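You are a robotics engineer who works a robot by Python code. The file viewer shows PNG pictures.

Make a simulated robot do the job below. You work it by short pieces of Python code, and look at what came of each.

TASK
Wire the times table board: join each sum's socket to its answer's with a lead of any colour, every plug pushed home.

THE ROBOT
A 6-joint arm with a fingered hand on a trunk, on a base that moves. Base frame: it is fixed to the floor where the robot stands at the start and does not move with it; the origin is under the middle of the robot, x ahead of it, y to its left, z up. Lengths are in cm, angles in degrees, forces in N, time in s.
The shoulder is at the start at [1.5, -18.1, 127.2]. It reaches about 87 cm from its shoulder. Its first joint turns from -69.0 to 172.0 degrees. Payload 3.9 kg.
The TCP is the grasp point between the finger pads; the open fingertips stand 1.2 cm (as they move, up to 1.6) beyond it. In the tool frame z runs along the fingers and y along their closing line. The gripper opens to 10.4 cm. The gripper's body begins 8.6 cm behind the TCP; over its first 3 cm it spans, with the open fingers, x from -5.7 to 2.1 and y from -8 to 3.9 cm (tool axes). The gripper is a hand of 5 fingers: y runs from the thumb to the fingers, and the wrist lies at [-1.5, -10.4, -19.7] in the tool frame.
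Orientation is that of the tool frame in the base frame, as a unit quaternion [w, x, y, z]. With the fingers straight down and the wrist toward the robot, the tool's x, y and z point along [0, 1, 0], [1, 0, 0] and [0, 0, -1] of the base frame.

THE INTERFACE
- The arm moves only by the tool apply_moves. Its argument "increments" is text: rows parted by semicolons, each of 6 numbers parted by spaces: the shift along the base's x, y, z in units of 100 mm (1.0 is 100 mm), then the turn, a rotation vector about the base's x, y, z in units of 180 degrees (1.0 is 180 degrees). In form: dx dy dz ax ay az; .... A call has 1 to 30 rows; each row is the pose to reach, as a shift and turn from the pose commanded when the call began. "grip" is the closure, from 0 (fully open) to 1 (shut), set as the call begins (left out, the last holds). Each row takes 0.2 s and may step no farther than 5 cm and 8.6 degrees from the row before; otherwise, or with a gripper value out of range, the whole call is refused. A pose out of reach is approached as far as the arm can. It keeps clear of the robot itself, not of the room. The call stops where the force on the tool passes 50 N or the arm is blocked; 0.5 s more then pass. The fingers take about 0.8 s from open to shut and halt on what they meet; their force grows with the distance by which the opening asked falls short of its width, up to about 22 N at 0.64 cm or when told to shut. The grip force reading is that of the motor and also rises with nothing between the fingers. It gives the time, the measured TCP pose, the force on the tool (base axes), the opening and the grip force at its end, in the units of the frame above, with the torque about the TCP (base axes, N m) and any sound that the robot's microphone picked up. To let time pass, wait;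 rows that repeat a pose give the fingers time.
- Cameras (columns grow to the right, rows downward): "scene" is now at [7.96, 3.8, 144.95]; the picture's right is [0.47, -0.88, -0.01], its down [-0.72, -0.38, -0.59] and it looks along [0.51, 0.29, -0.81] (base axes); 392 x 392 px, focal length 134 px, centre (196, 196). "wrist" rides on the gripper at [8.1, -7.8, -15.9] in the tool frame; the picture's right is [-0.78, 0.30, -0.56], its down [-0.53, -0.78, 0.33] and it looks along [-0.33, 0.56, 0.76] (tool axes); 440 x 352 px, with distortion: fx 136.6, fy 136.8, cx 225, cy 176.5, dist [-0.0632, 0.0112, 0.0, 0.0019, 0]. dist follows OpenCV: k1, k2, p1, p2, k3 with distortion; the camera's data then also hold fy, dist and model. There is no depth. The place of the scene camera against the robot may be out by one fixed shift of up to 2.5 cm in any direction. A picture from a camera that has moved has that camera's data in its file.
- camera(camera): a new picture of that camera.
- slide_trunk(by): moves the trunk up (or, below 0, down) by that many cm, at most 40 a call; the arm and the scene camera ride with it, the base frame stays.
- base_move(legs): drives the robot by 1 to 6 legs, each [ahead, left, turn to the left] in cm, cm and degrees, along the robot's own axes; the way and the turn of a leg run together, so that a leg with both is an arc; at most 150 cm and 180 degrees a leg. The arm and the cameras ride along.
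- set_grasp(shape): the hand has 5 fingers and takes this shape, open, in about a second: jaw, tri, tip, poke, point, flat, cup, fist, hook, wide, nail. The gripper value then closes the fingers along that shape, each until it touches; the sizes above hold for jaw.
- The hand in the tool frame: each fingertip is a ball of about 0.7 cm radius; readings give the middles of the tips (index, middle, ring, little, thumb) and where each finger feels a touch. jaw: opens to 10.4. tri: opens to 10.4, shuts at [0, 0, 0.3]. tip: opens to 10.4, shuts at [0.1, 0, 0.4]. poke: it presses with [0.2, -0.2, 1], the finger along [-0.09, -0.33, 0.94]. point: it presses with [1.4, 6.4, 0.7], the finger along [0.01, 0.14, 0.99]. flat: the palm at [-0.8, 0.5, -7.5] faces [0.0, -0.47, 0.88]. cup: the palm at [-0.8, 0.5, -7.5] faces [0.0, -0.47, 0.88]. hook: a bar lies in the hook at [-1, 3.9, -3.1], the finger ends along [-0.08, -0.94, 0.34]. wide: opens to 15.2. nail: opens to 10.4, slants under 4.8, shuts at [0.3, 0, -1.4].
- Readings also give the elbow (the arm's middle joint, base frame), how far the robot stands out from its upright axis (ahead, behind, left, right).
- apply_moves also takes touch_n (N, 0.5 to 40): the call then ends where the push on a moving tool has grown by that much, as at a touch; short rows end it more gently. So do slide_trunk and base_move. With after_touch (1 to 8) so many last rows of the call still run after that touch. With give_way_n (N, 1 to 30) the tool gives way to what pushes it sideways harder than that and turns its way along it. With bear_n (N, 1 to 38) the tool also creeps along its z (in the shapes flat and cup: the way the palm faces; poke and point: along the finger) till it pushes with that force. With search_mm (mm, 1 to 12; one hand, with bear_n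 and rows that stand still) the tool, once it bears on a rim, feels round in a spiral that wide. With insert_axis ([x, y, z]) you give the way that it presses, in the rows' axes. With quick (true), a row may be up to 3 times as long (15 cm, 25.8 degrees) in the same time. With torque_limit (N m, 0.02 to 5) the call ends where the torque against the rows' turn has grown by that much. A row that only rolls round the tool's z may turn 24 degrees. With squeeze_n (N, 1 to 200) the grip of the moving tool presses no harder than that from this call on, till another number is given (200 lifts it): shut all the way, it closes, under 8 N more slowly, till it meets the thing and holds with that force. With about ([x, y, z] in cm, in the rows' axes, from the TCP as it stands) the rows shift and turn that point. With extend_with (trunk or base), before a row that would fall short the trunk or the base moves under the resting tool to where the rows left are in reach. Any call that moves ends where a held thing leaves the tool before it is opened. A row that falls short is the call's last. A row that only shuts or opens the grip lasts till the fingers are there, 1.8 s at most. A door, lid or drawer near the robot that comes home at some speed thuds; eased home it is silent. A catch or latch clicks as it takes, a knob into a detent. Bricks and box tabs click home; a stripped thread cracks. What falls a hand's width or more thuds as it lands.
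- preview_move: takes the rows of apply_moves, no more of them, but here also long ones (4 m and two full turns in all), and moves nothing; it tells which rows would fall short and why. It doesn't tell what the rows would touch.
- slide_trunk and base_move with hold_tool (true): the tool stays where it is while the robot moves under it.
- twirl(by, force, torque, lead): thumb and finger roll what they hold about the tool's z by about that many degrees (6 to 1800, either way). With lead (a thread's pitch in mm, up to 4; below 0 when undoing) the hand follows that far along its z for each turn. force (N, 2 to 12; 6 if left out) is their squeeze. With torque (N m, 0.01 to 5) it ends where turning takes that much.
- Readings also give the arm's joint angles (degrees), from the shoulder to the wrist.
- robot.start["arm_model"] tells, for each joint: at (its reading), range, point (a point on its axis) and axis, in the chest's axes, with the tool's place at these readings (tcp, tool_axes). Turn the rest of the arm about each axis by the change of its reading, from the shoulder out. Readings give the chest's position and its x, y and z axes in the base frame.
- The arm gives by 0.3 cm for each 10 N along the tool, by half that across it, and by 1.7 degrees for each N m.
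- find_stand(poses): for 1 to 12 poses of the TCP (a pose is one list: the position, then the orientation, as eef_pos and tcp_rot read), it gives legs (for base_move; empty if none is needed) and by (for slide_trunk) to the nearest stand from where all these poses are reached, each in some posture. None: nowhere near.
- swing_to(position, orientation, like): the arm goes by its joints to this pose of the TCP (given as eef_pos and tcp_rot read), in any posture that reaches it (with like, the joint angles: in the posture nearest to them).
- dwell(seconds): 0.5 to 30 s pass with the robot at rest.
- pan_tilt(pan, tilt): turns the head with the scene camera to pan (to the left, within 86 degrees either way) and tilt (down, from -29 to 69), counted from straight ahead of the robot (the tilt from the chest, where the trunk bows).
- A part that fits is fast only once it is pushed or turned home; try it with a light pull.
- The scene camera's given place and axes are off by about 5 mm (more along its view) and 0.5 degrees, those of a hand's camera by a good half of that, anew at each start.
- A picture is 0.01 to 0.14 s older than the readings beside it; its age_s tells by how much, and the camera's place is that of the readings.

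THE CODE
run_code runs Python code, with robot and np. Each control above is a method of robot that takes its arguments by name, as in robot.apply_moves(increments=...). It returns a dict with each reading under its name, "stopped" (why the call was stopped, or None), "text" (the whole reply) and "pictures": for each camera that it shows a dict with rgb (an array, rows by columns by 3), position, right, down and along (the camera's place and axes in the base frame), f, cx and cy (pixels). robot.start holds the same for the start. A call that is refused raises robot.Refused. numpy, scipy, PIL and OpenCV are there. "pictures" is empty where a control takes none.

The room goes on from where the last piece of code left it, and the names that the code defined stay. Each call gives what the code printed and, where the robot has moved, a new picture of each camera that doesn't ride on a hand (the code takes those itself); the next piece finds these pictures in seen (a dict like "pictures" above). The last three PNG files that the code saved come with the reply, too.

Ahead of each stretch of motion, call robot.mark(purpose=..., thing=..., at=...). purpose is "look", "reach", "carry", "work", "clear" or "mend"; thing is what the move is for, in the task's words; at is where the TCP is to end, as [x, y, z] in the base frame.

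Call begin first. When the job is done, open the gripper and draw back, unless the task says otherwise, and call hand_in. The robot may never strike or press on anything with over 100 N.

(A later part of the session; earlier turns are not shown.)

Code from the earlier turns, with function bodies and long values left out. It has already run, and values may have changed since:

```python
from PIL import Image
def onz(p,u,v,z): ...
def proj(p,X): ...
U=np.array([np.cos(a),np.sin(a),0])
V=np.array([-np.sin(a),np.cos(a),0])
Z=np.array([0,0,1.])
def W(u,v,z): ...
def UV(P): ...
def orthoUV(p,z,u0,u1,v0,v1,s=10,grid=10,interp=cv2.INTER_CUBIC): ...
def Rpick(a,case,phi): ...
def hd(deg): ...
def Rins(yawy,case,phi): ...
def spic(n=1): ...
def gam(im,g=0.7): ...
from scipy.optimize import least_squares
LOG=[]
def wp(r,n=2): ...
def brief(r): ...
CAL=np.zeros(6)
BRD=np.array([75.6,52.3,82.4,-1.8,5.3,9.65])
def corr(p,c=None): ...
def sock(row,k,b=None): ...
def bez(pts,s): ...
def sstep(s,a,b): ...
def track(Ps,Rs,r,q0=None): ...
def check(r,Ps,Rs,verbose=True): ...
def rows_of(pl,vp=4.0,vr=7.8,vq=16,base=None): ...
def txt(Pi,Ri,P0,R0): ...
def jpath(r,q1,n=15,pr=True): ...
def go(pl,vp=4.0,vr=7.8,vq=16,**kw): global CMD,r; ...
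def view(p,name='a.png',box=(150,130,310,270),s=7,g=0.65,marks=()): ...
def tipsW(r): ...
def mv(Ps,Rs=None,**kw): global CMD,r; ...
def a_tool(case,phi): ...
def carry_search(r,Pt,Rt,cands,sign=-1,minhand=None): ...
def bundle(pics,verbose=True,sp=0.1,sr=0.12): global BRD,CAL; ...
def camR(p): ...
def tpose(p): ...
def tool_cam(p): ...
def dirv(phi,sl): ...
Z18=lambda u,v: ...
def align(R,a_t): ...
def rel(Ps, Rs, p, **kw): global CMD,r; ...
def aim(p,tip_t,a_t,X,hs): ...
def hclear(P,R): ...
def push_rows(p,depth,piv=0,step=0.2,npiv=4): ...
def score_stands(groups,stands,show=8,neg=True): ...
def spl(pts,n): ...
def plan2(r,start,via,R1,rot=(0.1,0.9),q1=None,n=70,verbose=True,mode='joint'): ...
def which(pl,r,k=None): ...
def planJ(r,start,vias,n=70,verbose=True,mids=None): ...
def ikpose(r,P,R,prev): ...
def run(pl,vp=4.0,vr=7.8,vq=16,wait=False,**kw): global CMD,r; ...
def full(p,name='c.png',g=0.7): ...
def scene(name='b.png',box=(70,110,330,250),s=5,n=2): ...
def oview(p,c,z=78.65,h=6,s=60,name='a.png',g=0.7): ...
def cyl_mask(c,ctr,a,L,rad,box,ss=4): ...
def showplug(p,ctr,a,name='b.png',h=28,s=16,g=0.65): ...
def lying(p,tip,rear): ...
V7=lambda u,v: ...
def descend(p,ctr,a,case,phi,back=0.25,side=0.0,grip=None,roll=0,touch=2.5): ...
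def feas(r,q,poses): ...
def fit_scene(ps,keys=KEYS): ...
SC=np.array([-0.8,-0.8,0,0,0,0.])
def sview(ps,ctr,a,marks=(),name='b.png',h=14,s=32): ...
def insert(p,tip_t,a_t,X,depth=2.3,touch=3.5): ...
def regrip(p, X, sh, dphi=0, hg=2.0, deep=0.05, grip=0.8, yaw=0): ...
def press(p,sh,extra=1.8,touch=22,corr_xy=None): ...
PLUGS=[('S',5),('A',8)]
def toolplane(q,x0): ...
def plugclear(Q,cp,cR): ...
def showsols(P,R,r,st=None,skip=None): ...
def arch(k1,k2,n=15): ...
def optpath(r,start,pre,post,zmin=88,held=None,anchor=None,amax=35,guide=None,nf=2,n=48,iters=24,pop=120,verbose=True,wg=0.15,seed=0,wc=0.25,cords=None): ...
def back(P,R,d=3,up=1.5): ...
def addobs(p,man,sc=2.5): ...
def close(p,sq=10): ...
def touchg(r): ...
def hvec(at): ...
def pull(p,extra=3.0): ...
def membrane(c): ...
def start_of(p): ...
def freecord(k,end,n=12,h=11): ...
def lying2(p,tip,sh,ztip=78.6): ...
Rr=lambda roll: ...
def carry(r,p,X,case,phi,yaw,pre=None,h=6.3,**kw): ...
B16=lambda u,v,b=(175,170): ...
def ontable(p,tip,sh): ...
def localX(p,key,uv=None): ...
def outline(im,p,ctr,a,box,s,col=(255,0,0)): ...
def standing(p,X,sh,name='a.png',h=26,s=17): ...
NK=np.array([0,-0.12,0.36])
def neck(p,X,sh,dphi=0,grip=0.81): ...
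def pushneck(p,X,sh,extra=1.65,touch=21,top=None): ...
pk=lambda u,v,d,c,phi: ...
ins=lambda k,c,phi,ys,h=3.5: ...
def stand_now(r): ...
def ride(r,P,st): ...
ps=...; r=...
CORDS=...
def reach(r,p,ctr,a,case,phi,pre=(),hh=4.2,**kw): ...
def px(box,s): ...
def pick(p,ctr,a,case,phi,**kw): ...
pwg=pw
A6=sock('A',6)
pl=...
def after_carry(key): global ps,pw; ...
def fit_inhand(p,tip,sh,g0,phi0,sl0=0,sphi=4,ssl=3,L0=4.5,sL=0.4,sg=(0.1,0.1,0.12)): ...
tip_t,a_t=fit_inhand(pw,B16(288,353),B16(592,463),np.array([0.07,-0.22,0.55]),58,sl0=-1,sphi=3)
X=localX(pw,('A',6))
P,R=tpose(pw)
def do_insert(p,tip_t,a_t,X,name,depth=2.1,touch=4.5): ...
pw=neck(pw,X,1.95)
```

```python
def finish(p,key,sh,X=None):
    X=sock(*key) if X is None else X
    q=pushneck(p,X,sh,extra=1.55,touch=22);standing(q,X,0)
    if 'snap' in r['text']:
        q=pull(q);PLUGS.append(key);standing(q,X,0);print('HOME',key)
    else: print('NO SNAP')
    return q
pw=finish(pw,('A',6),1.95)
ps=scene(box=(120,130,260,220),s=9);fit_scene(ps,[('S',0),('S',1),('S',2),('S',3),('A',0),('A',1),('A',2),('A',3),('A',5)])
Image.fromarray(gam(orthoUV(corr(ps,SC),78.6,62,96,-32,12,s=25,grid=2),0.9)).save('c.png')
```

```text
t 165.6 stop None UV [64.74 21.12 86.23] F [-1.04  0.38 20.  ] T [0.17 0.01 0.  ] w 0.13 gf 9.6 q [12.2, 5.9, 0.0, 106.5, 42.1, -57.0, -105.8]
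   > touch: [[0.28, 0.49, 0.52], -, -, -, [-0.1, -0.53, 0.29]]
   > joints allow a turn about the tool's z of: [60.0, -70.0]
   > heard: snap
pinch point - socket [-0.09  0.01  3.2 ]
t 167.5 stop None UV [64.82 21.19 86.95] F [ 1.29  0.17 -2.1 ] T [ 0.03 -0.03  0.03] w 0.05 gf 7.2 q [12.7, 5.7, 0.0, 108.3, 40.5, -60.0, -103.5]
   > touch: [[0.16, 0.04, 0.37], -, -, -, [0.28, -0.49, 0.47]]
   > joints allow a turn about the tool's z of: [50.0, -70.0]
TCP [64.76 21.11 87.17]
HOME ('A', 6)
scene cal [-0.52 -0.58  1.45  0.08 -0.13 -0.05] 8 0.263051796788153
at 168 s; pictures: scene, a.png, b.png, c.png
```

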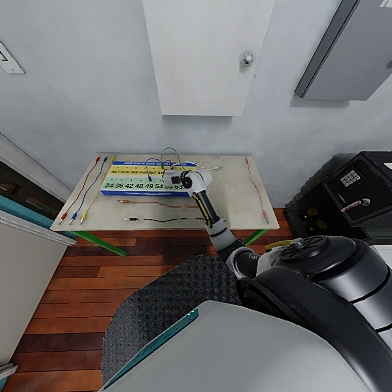

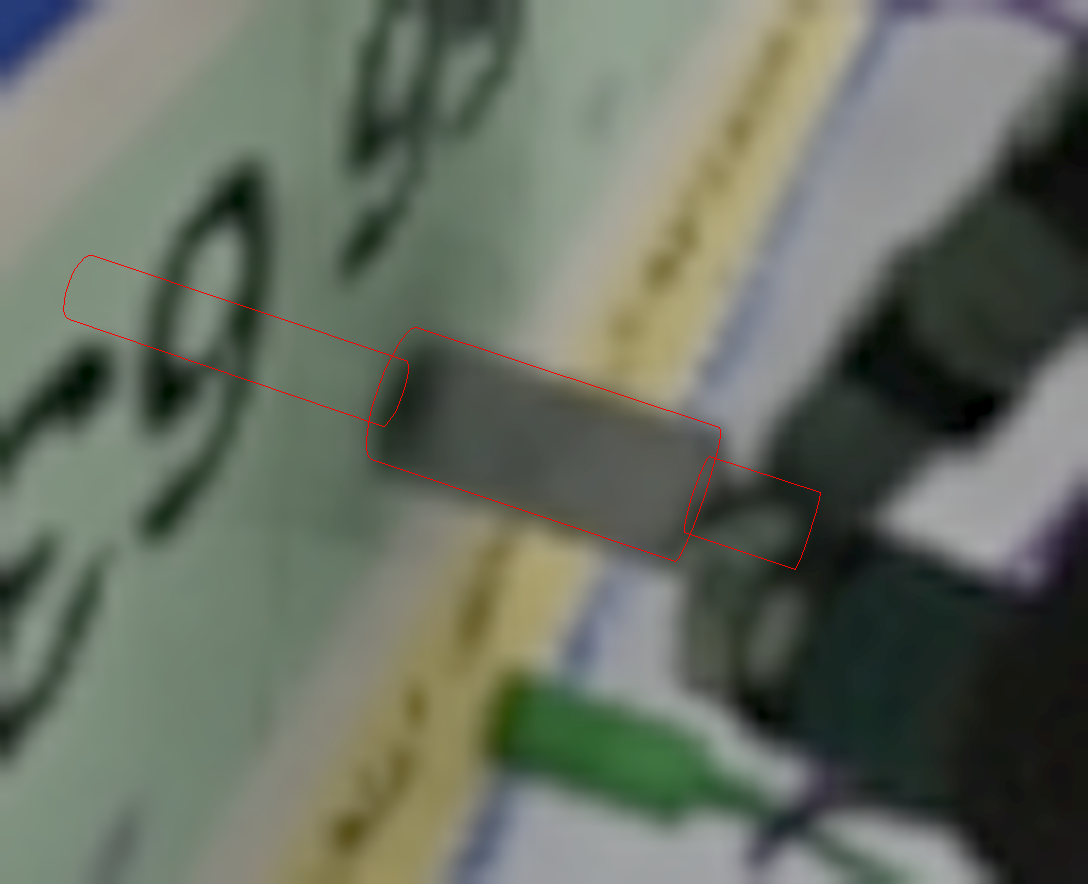

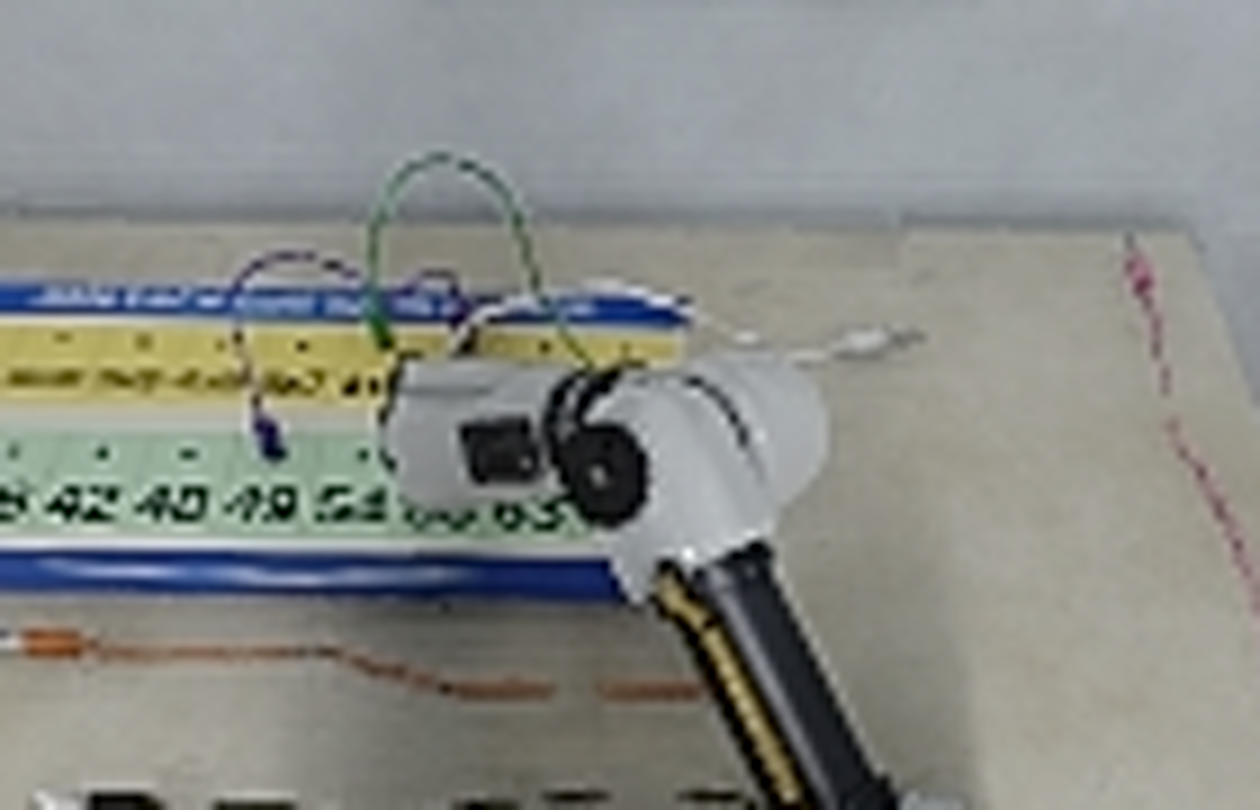

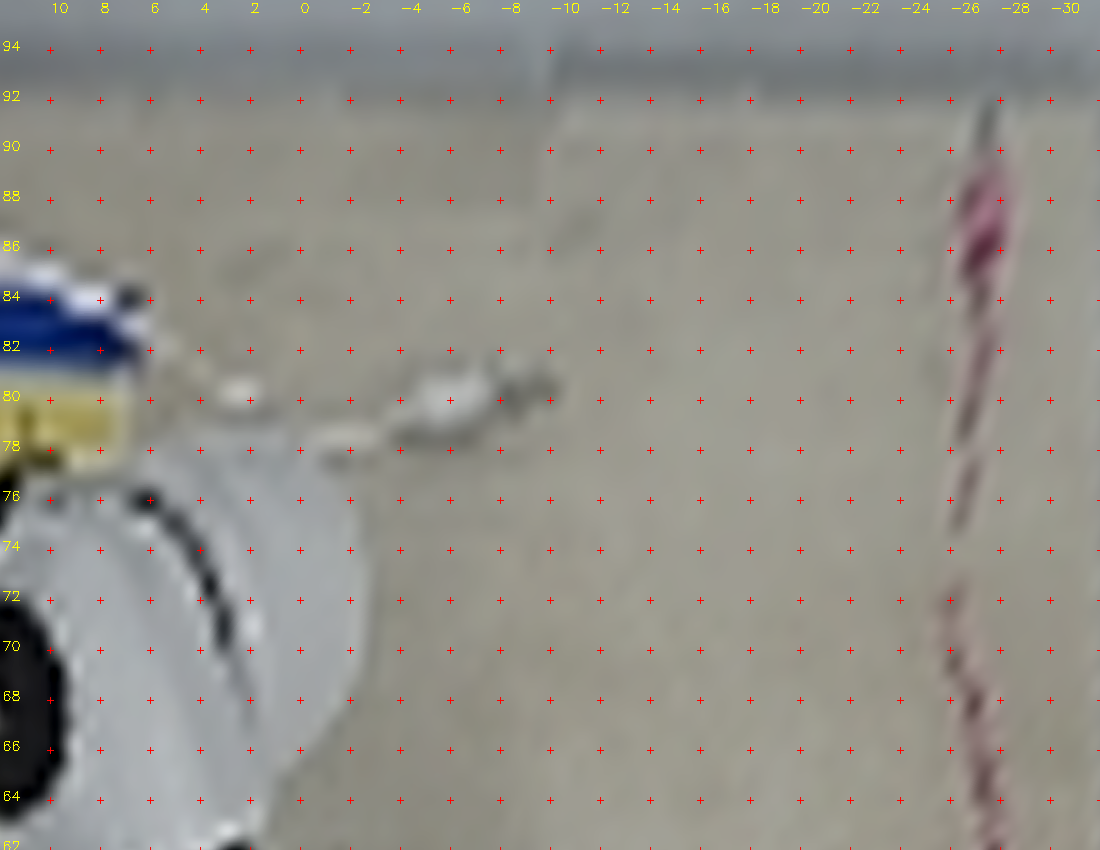

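```python
wc_=bez([UV(sock('A',6))+[0,0,4],[66,21,100],[66,8,96],[74,4,80],[78,-1,78.3]],np.linspace(0.02,0.85,12))
ctr,a=W(80,-6,78.65),hd(285)
P,R=tpose(pw)
showsols(ctr+Z*0.6-a*0.5,Rpick(a,'B',60),r)
pl=reach(r,pw,ctr+a*1.5,a,'B',60,pre=[back(P,R,4,0.5)],cords=CORDS+[membrane(wc_)],wc=0.6,nf=3,iters=30)
if pl['ok']:
    robot.mark(purpose='reach',thing='white lead, second plug',at=(ctr+Z*0.6).tolist())
    run(pl,wait=True,grip=0.73);pw=wp(r,3);im,box=showplug(pw,ctr,a,name='a.png',h=30,s=15);print(box);full(pw);ps=scene(box=(120,130,260,220),s=9)
```

```text
[ 34  16  58 -20 -57   5] marg 39 det -24.4 hand 1.8 arm 4.6 plug 1.7 ('A', 8) part 16
ok True cost 23.9 marg 16 det -26.7..-11.0 hand 3.6 arm 7.4 rows 18 end [ 35.  19.  64. -15. -62.   2.]
    hand board 3.6 step 5 part 0
    (65 21 87.2) (62 20 87.1) (61 18 89.0) (61 14 90.6) (61 9 91.5) (63 6 91.3) (67 3 91.0) (69 1 90.6) (72 -2 89.7) (75 -3 88.6) (77 -5 87.7) (79 -6 86.9) (80 -7 84.9)
    plugs [ 0.3  2.4  3.9  3.7  3.5  4.   5.9  7.1  9.8 10.2  8.2  7.3] 
    cords [-0.3  2.5  4.2  2.4  2.2  2.8  3.8  4.3  4.7  6.1  3.9  3. ]
   [ 34.  18.  58. -18. -56.   5.] e 0.00 marg 41 det -23.7 hand 1.8 arm 4.8
every row is in reach
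t 173.3 stop None UV [80.32 -7.2  82.65] F [-0.4   0.83 -0.4 ] T [-0.02  0.01  0.02] w 2.89 gf 0.0 q [34.7, 18.4, 0.0, 64.5, -15.5, -62.5, 1.5]
   > joints allow a turn about the tool's z of: [70.0, -60.0]
rows 19 err [ 0.01 -0.05 -0.2 ] [-0.16  0.42  0.17]
[162 163 234 223]
at 173 s; pictures: scene, a.png, c.png, b.png
```

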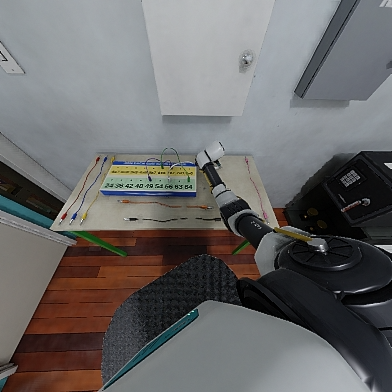

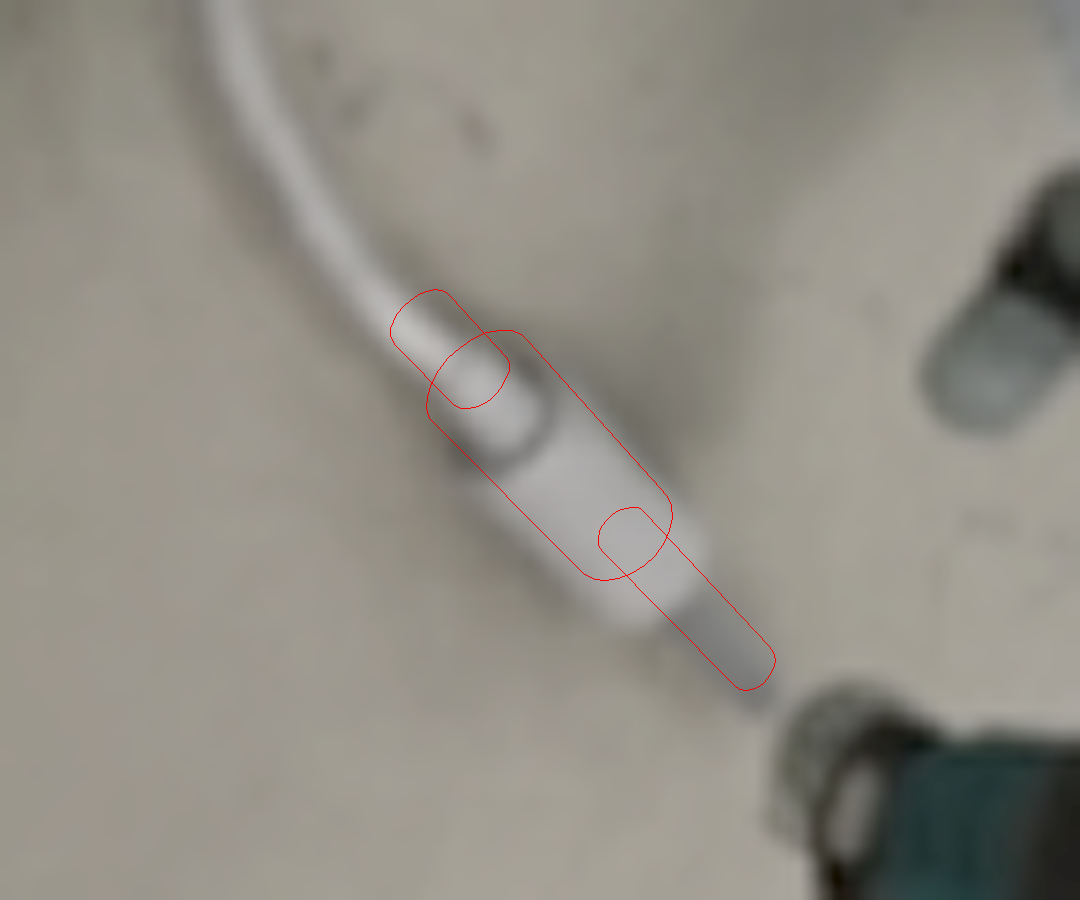

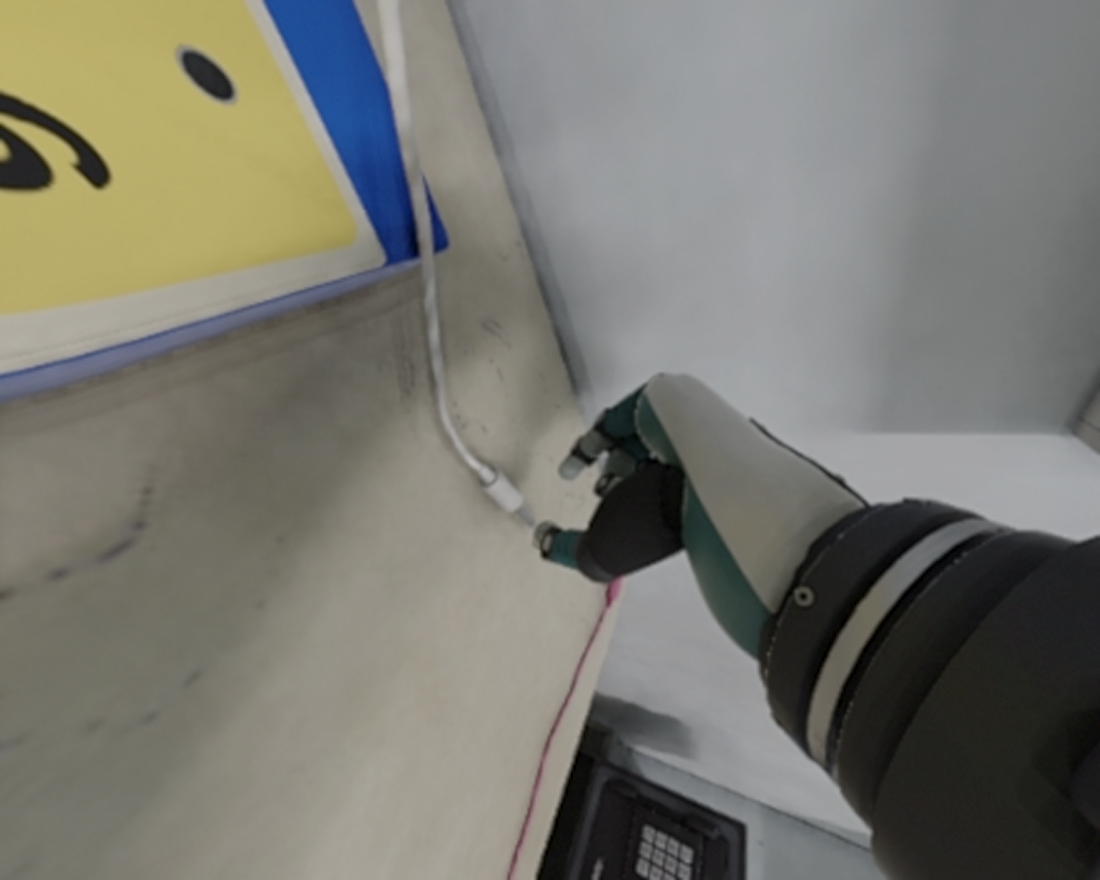

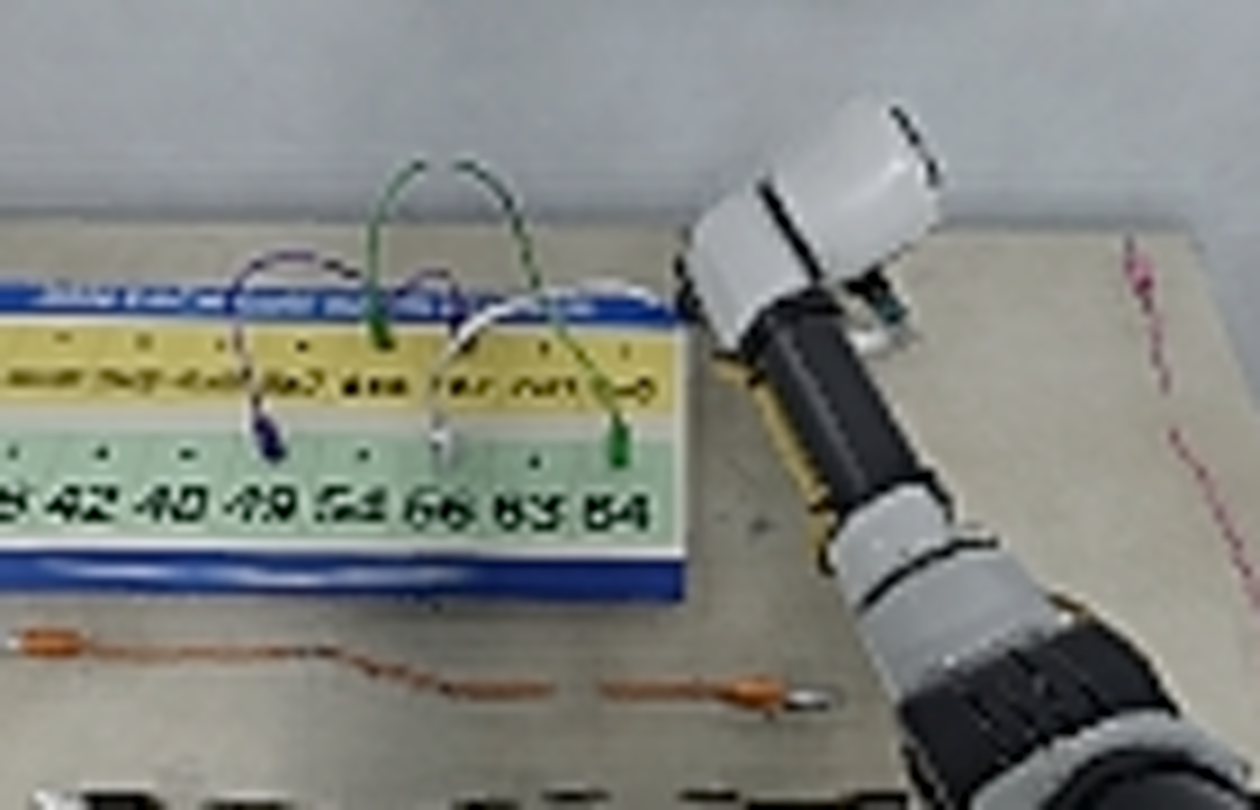

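```python
def lying3(p,rear,sh,tip=None):
    c=corr(p);A=onz(c,*rear,78.62);B=onz(c,*sh,78.62);a=B-A;L=np.linalg.norm(a);ctr=(A+B)/2
    if tip is not None: a=(onz(c,*tip,78.58)-A)*[1,1,0]
    a/=np.linalg.norm(a);print('body %.2f'%L,'ctr',UV(ctr),'dir %.1f'%np.degrees(np.arctan2(a@V,a@U)));return ctr,a
f=px(box,15);ctr,a=lying3(pw,f(500,414),f(657,580),f(772,702));showplug(pw,ctr,a,name='b.png',h=30,s=15)
pw,ok=pick(pw,ctr,a,'B',60);pwg=pw
showplug(pw,ctr,a,name='a.png',h=24,s=18)
S7=sock('S',7)
for y in (0,10,20,30): print(y,end='');showsols(S7+Z*3.5,Rins(y,'B',60),r)
```

```text
body 3.19 ctr [80.09 -6.68 78.62] dir -75.2
hand clearance 1.8 0 target [79.97 -6.2  79.27]
t 176.4 stop stopped in row 13: the force on the tool changed by as much as was asked; the commanded pose now lies on the row's line, as far along as the tool got UV [80.12 -6.1  79.19] F [0.78 0.21 1.  ] T [-0.03 -0.01 -0.01] w 2.89 gf 0.0 q [34.3, 16.4, 0.0, 58.7, -19.1, -56.6, 5.0]
   > touch: [-, -, -, -, [0.35, -2.55, 1.19]]
   > joints allow a turn about the tool's z of: [60.0, -60.0]
   > stopped in row 13: the force on the tool changed by as much as was asked; the commanded pose now lies on the row's line, as far along as the tool got
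down at [80.11 -6.1  79.22] off [ 0.15  0.09 -0.05]
t 177.2 stop None UV [80.   -6.18 79.32] F [ 0.81 -0.84  1.2 ] T [-0.02  0.01 -0.01] w 1.21 gf 0.0 q [34.1, 16.5, 0.0, 59.0, -19.1, -56.7, 5.0]
   > mean force: [0.12, 0.25, 0.53]
   > touch: [[0.27, 1.47, 1.19], -, -, -, -]
   > joints allow a turn about the tool's z of: [60.0, -60.0]
[[-0.02, 1.35, 0.45], [-0.92, -0.46, -4.76], [-2.52, -0.74, -5.5], [-3.61, -0.93, -6.14], [-0.04, -1.51, 0.3]]
g None
0    [ 24  21  82  51 -43  38] marg 44 det -20.2 hand 0.7 arm 9.5 plug 5.1 ('A', 8) part 10
10    [ 29  24  74  67 -50  22] marg 47 det -21.4 hand 0.7 arm 10.9 plug 5.3 ('S', 6) part 0
20    [ 38  25  61  78 -60   6] marg 48 det -21.1 hand 0.7 arm 8.5 plug 4.9 ('S', 6) part 0
30    [ 52  25  37  81 -71 -12] marg 35 det -11.3 hand 0.7 arm 3.9 plug 4.4 ('S', 6) part 0
at 177 s; pictures: scene, b.png, a.png
```

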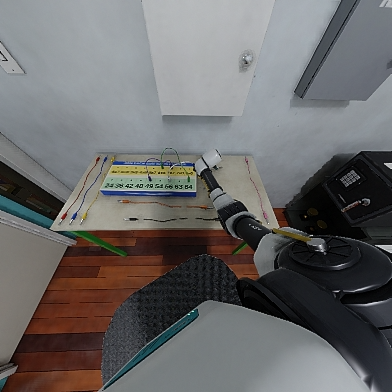

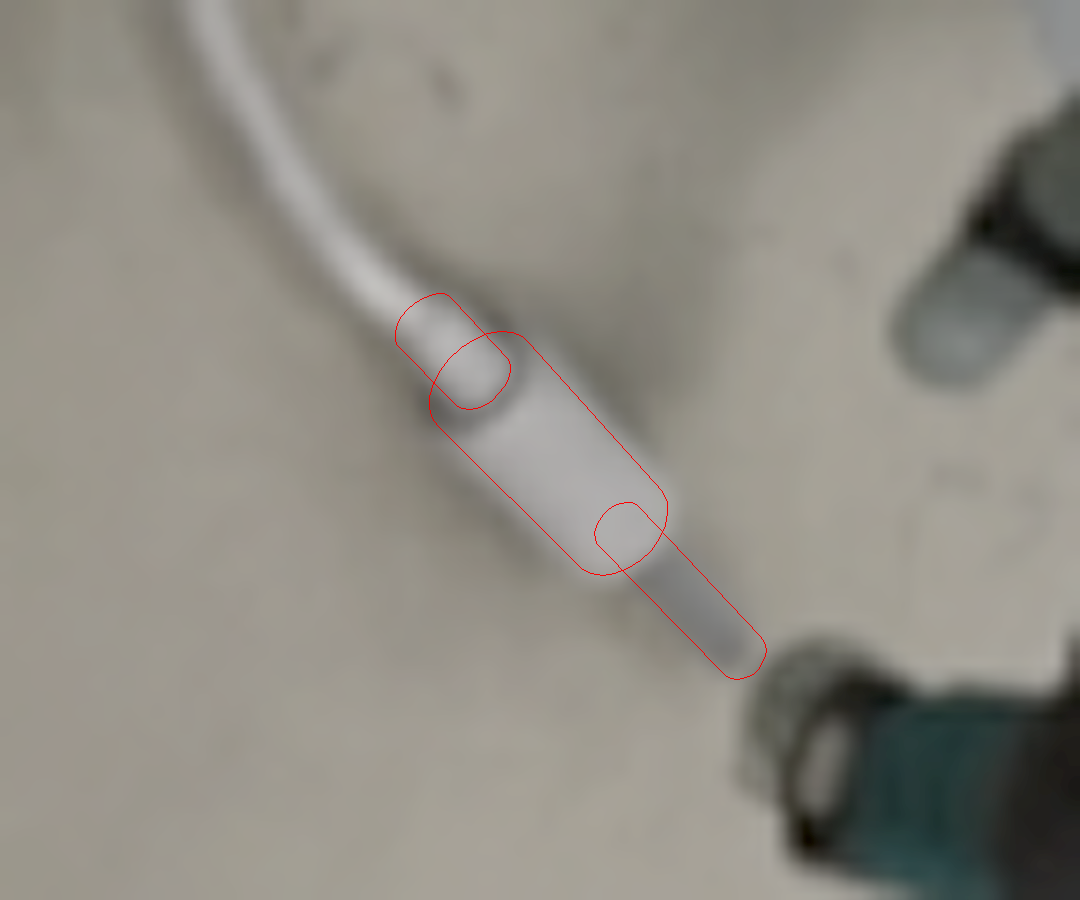

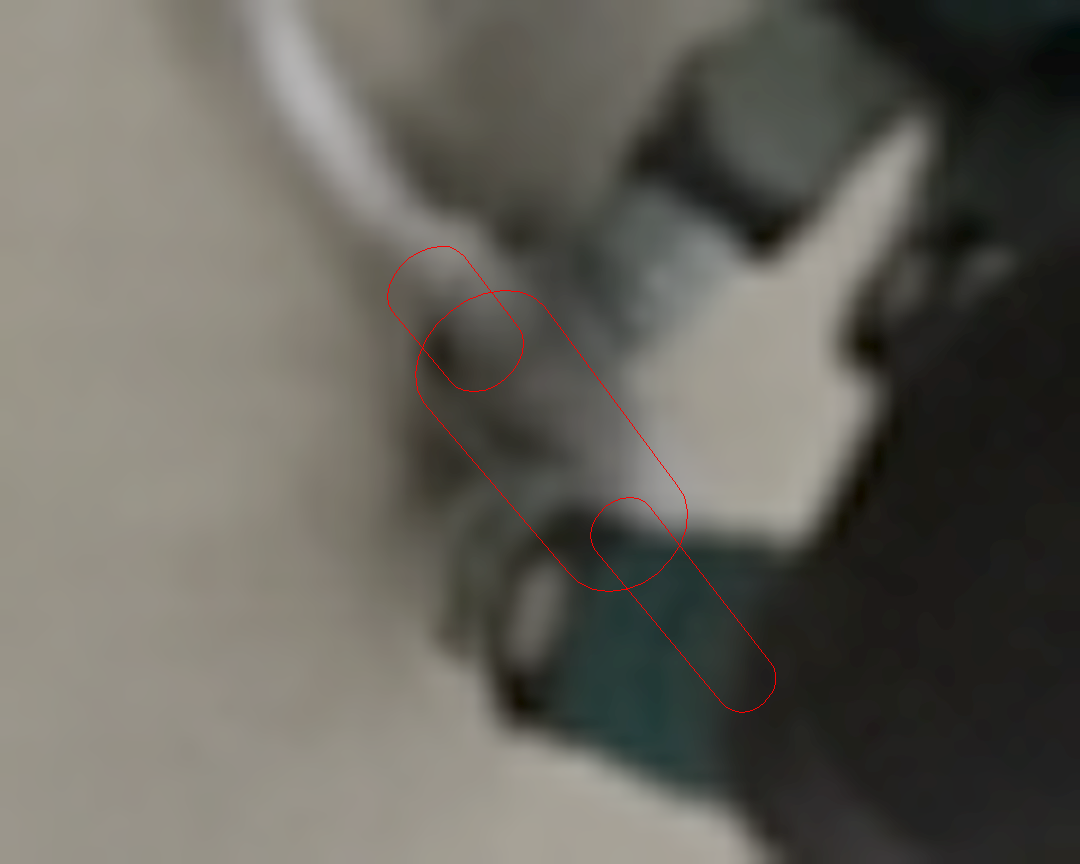

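```python
def close(p,sq=10):
    global r
    P,R=tpose(p);rel([P],[R],p,grip=1.0,squeeze_n=sq)
    if touchg(r) is None or r['gripper_force']<2: r=robot.dwell(seconds=0.5);brief(r)
    print(r['fingertips']);return wp(r,3)
r=robot.dwell(seconds=0.5);brief(r);pw=wp(r,2);pwg=pw
if touchg(r) is not None:
    P,R=tpose(pw);print('ctr in tool',R.T@(ctr-P))
    pl=carry(r,pw,S7,'B',60,12,zmin=87,wc=0.3,guide=[(76,6,92)])
    if pl['ok']:
        robot.mark(purpose='carry',thing='white lead, second plug to socket 7x8',at=(S7+Z*3.5).tolist())
        run(pl,vp=3.3);print(r['fingertips'],touchg(r))
        pw=wp(r,5);full(pw);P,R=tpose(pw);at=dirv(-60,0);g=touchg(r);ct=g+at*0.25+hvec(at)*0.08
        im,box=showplug(pw,P+R@ct,R@at,name='a.png',h=22,s=20);print(box);ps=spic(3);fit_scene(ps,[('S',1),('S',2),('S',3),('A',1),('A',2),('A',3),('A',5),('A',7),('S',7),('S',8)]);sview(ps,P+R@ct,R@at,[S7])
```

```text
t 177.8 stop None UV [80.01 -6.21 79.34] F [-0.2  -0.36  0.5 ] T [-0.03 -0.06 -0.01] w 0.99 gf 5.5 q [34.1, 16.5, 0.0, 59.0, -19.1, -56.7, 5.0]
   > mean force: [0.74, -0.2, 2.14]
   > touch: [[0.22, 0.71, 0.65], -, -, -, [0.07, -0.75, 0.32]]
ctr in tool [-0.07 -0.03  0.87]
ok True cost 14.4 marg 40 det -26.0..-20.0 hand 1.9 arm 4.7 rows 15 end [ 31.  26.  76.  68. -54.  23.]
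    hand table 1.9 step 0 part 0
    hand board 3.5 step 89 part 6
    arm board 4.7 step 0 part 2
    (80 -6 79.3) (80 -6 81.6) (80 -6 83.7) (80 -5 85.2) (80 -3 86.6) (79 -1 87.8) (78 1 89.3) (77 3 90.8) (76 6 91.9) (75 8 92.2) (75 12 92.1) (75 14 91.8) (75 15 90.7)
    plugs [ 2.1  3.8  6.5  9.9 13.1 14.9 13.1 11.1  9.2  7.9  6.   4. ] 
    cords [ 0.5  0.9  2.5  5.   7.1  8.9 10.8 11.2  8.7  6.4  4.3  3.2]
   [ 31.  25.  70.  71. -52.  16.] e 0.00 marg 48 det -21.2 hand -0.1 arm 10.0
every row is in reach
t 181.3 stop None UV [74.64 15.53 89.3 ] F [-0.24  0.27 -0.6 ] T [-0.01  0.04  0.02] w 1.05 gf 4.4 q [30.3, 25.5, 0.0, 77.1, 67.5, -54.0, 23.9]
   > touch: [[0.24, 0.61, 0.47], -, -, -, [0.14, -0.85, 0.49]]
   > joints allow a turn about the tool's z of: [100.0, -40.0]
rows 15 err [ 0.08  0.13 -0.03] [0.02 0.21 0.13]
[[0.05, 0.99, 0.42], [-0.83, -0.29, -5.66], [-2.5, -0.53, -6.35], [-3.73, -0.57, -6.96], [-0.04, -1.3, 0.27]] [ 0.19 -0.12  0.48]
[194 179 250 223]
scene cal [-0.47 -0.62  1.12  0.03 -0.05 -0.02] 9 0.2622843432702331
at 181 s; pictures: scene, c.png, a.png, b.png
```

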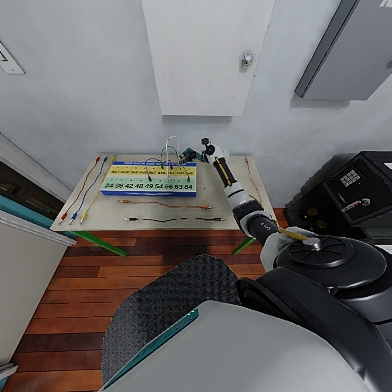

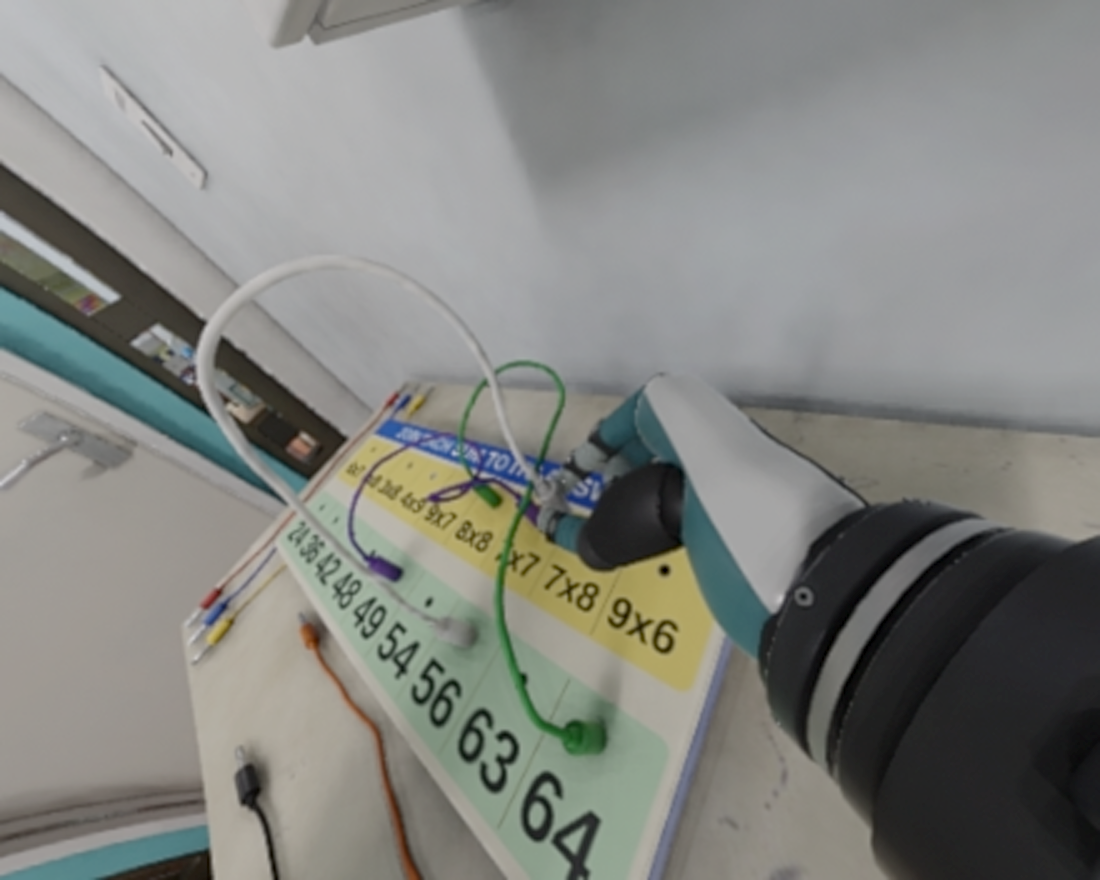

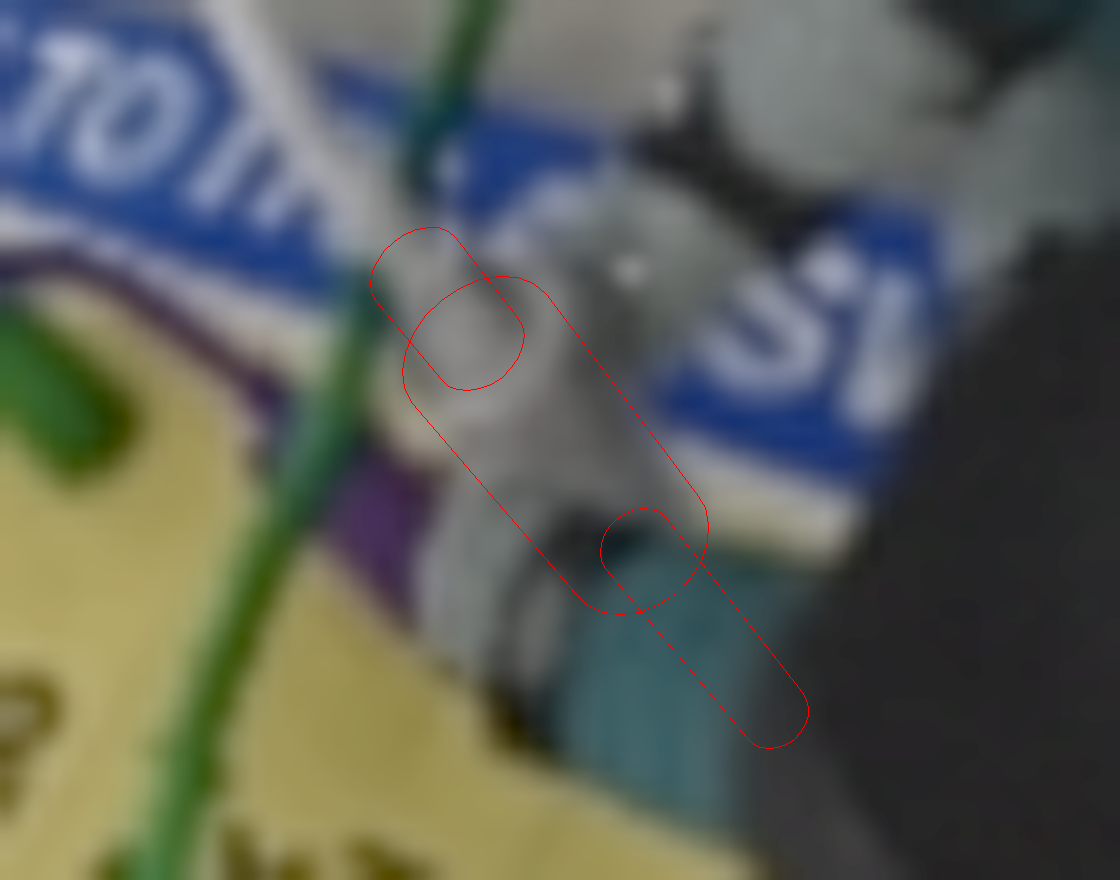

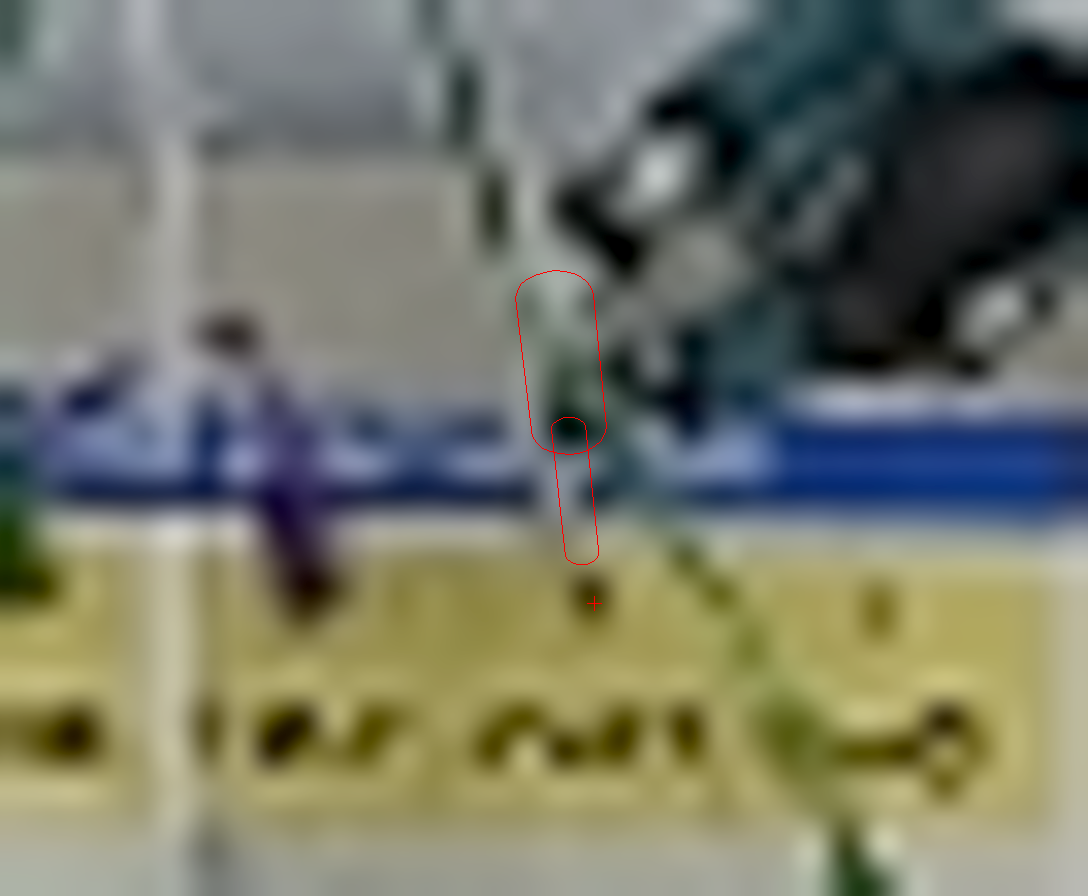

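```python
print(NK)
tip_t=ct+4.4*at
pw=do_insert(pw,tip_t,at,S7,'white lead, second plug into socket 7x8',depth=1.4)
```

```text
[ 0.   -0.12  0.36]
   [ 31.  26.  75.  69. -53.  22.] e 0.00 marg 49 det -21.8 hand 2.7 arm 11.5
   [ 31.  25.  71.  71. -52.  17.] e 0.00 marg 48 det -21.3 hand 0.4 arm 10.5
t 184.4 stop stopped in row 12: the force on the tool changed by as much as was asked; the commanded pose now lies on the row's line, as far along as the tool got UV [74.89 15.32 87.52] F [-0.91 -0.69  2.4 ] T [-0.01 -0.01  0.02] w 0.92 gf 8.4 q [30.6, 25.0, 0.0, 73.6, 69.4, -52.5, 19.8]
   > touch: [[0.14, 0.65, 0.59], -, -, -, [0.3, -0.68, 0.49]]
   > joints allow a turn about the tool's z of: [100.0, -40.0]
   > stopped in row 12: the force on the tool changed by as much as was asked; the commanded pose now lies on the row's line, as far along as the tool got
tip - socket [ 0.25  0.07 -0.28]
at 184 s; pictures: scene, a.png
```

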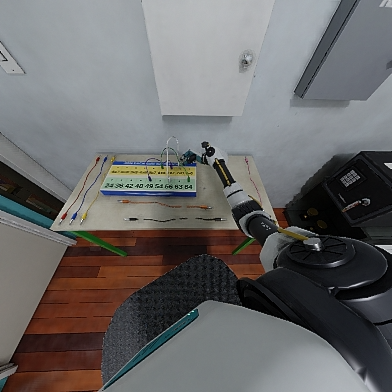

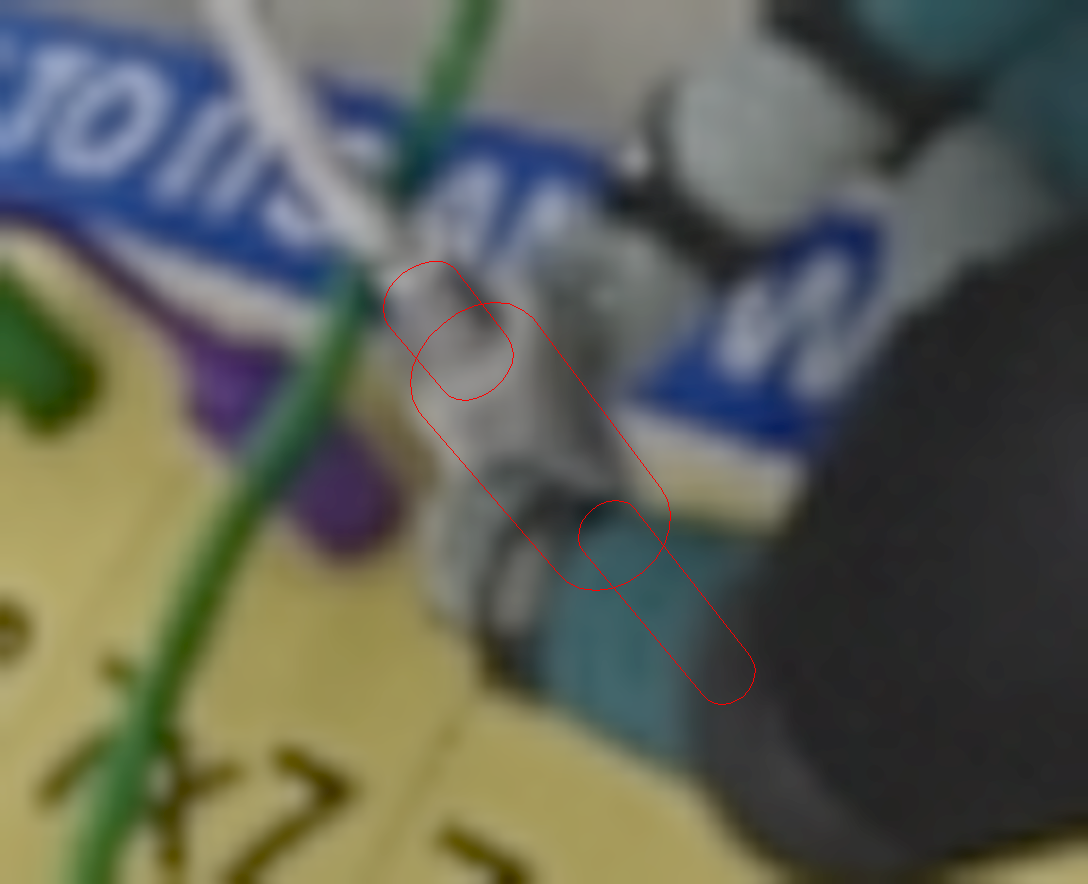

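```python
def cont(p,tip_t,a_t,X,d,depth=1.4,touch=4.0):
    P,R=tpose(p);h=(P+R@tip_t-X)[2];D=W(d[0],d[1],0)
    zs=np.arange(0.15,depth+h+0.01,0.2)
    Ps=[P+D*0.6+Z*0.03,P+D]+[P+D-Z*z for z in zs]
    rel(Ps,[R]*len(Ps),p,touch_n=touch)
    q=wp(r,3);P,R=tpose(q);print('tip - socket',UV(P+R@tip_t-X));showplug(q,P+R@(tip_t-a_t*4.4),R@a_t,name='a.png',h=26,s=17);return q
pw=cont(pw,tip_t,at,S7,(-0.19,-0.11),touch=3.5)
```

```text
t 185.9 stop stopped in row 5: the force on the tool changed by as much as was asked; the commanded pose now lies on the row's line, as far along as the tool got UV [74.57 15.07 87.55] F [ 0.28 -0.49  2.  ] T [ 0.03 -0.03 -0.02] w 0.93 gf 7.8 q [30.0, 25.4, 0.0, 74.4, 69.6, -52.5, 20.1]
   > touch: [[0.23, 0.64, 0.47], -, -, -, [0.21, -0.65, 0.4]]
   > joints allow a turn about the tool's z of: [100.0, -40.0]
   > stopped in row 5: the force on the tool changed by as much as was asked; the commanded pose now lies on the row's line, as far along as the tool got
tip - socket [-0.07 -0.11 -0.21]
at 186 s; pictures: scene, a.png
```

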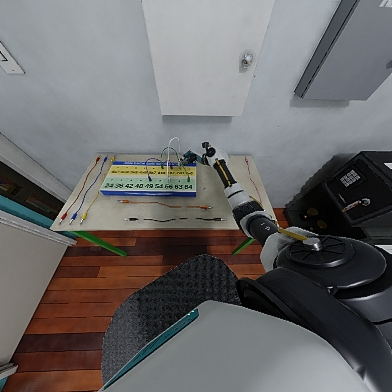

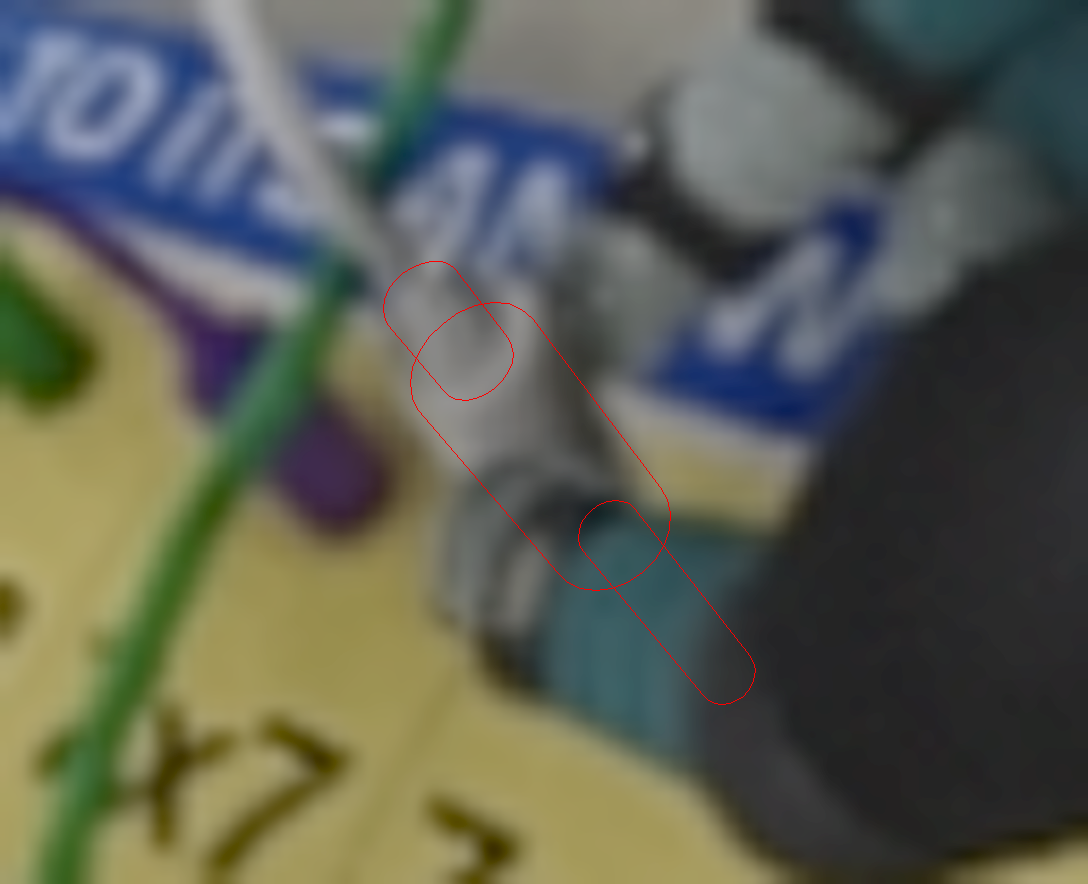

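```python
print(r['fingertips'],UV(S7),UV(sock('S',7)))
pw=wp(r,8)
P,R=tpose(pw)
im,box=showplug(pw,P+R@(tip_t-at*4.4),R@at,name=None,h=26,s=17)
view(pw,name='a.png',box=tuple(box),s=17,g=0.9,marks=[S7])
full(pw)
ps=scene(box=(165,135,215,185),s=20)
```

```text
[[0.05, 0.99, 0.42], [-0.86, -0.36, -5.91], [-2.47, -0.42, -6.51], [-3.78, -0.53, -7.03], [0.12, -1.24, 0.26]] [74.47 15.82 83.03] [74.47 15.82 83.03]
at 186 s; pictures: a.png, c.png, b.png
```

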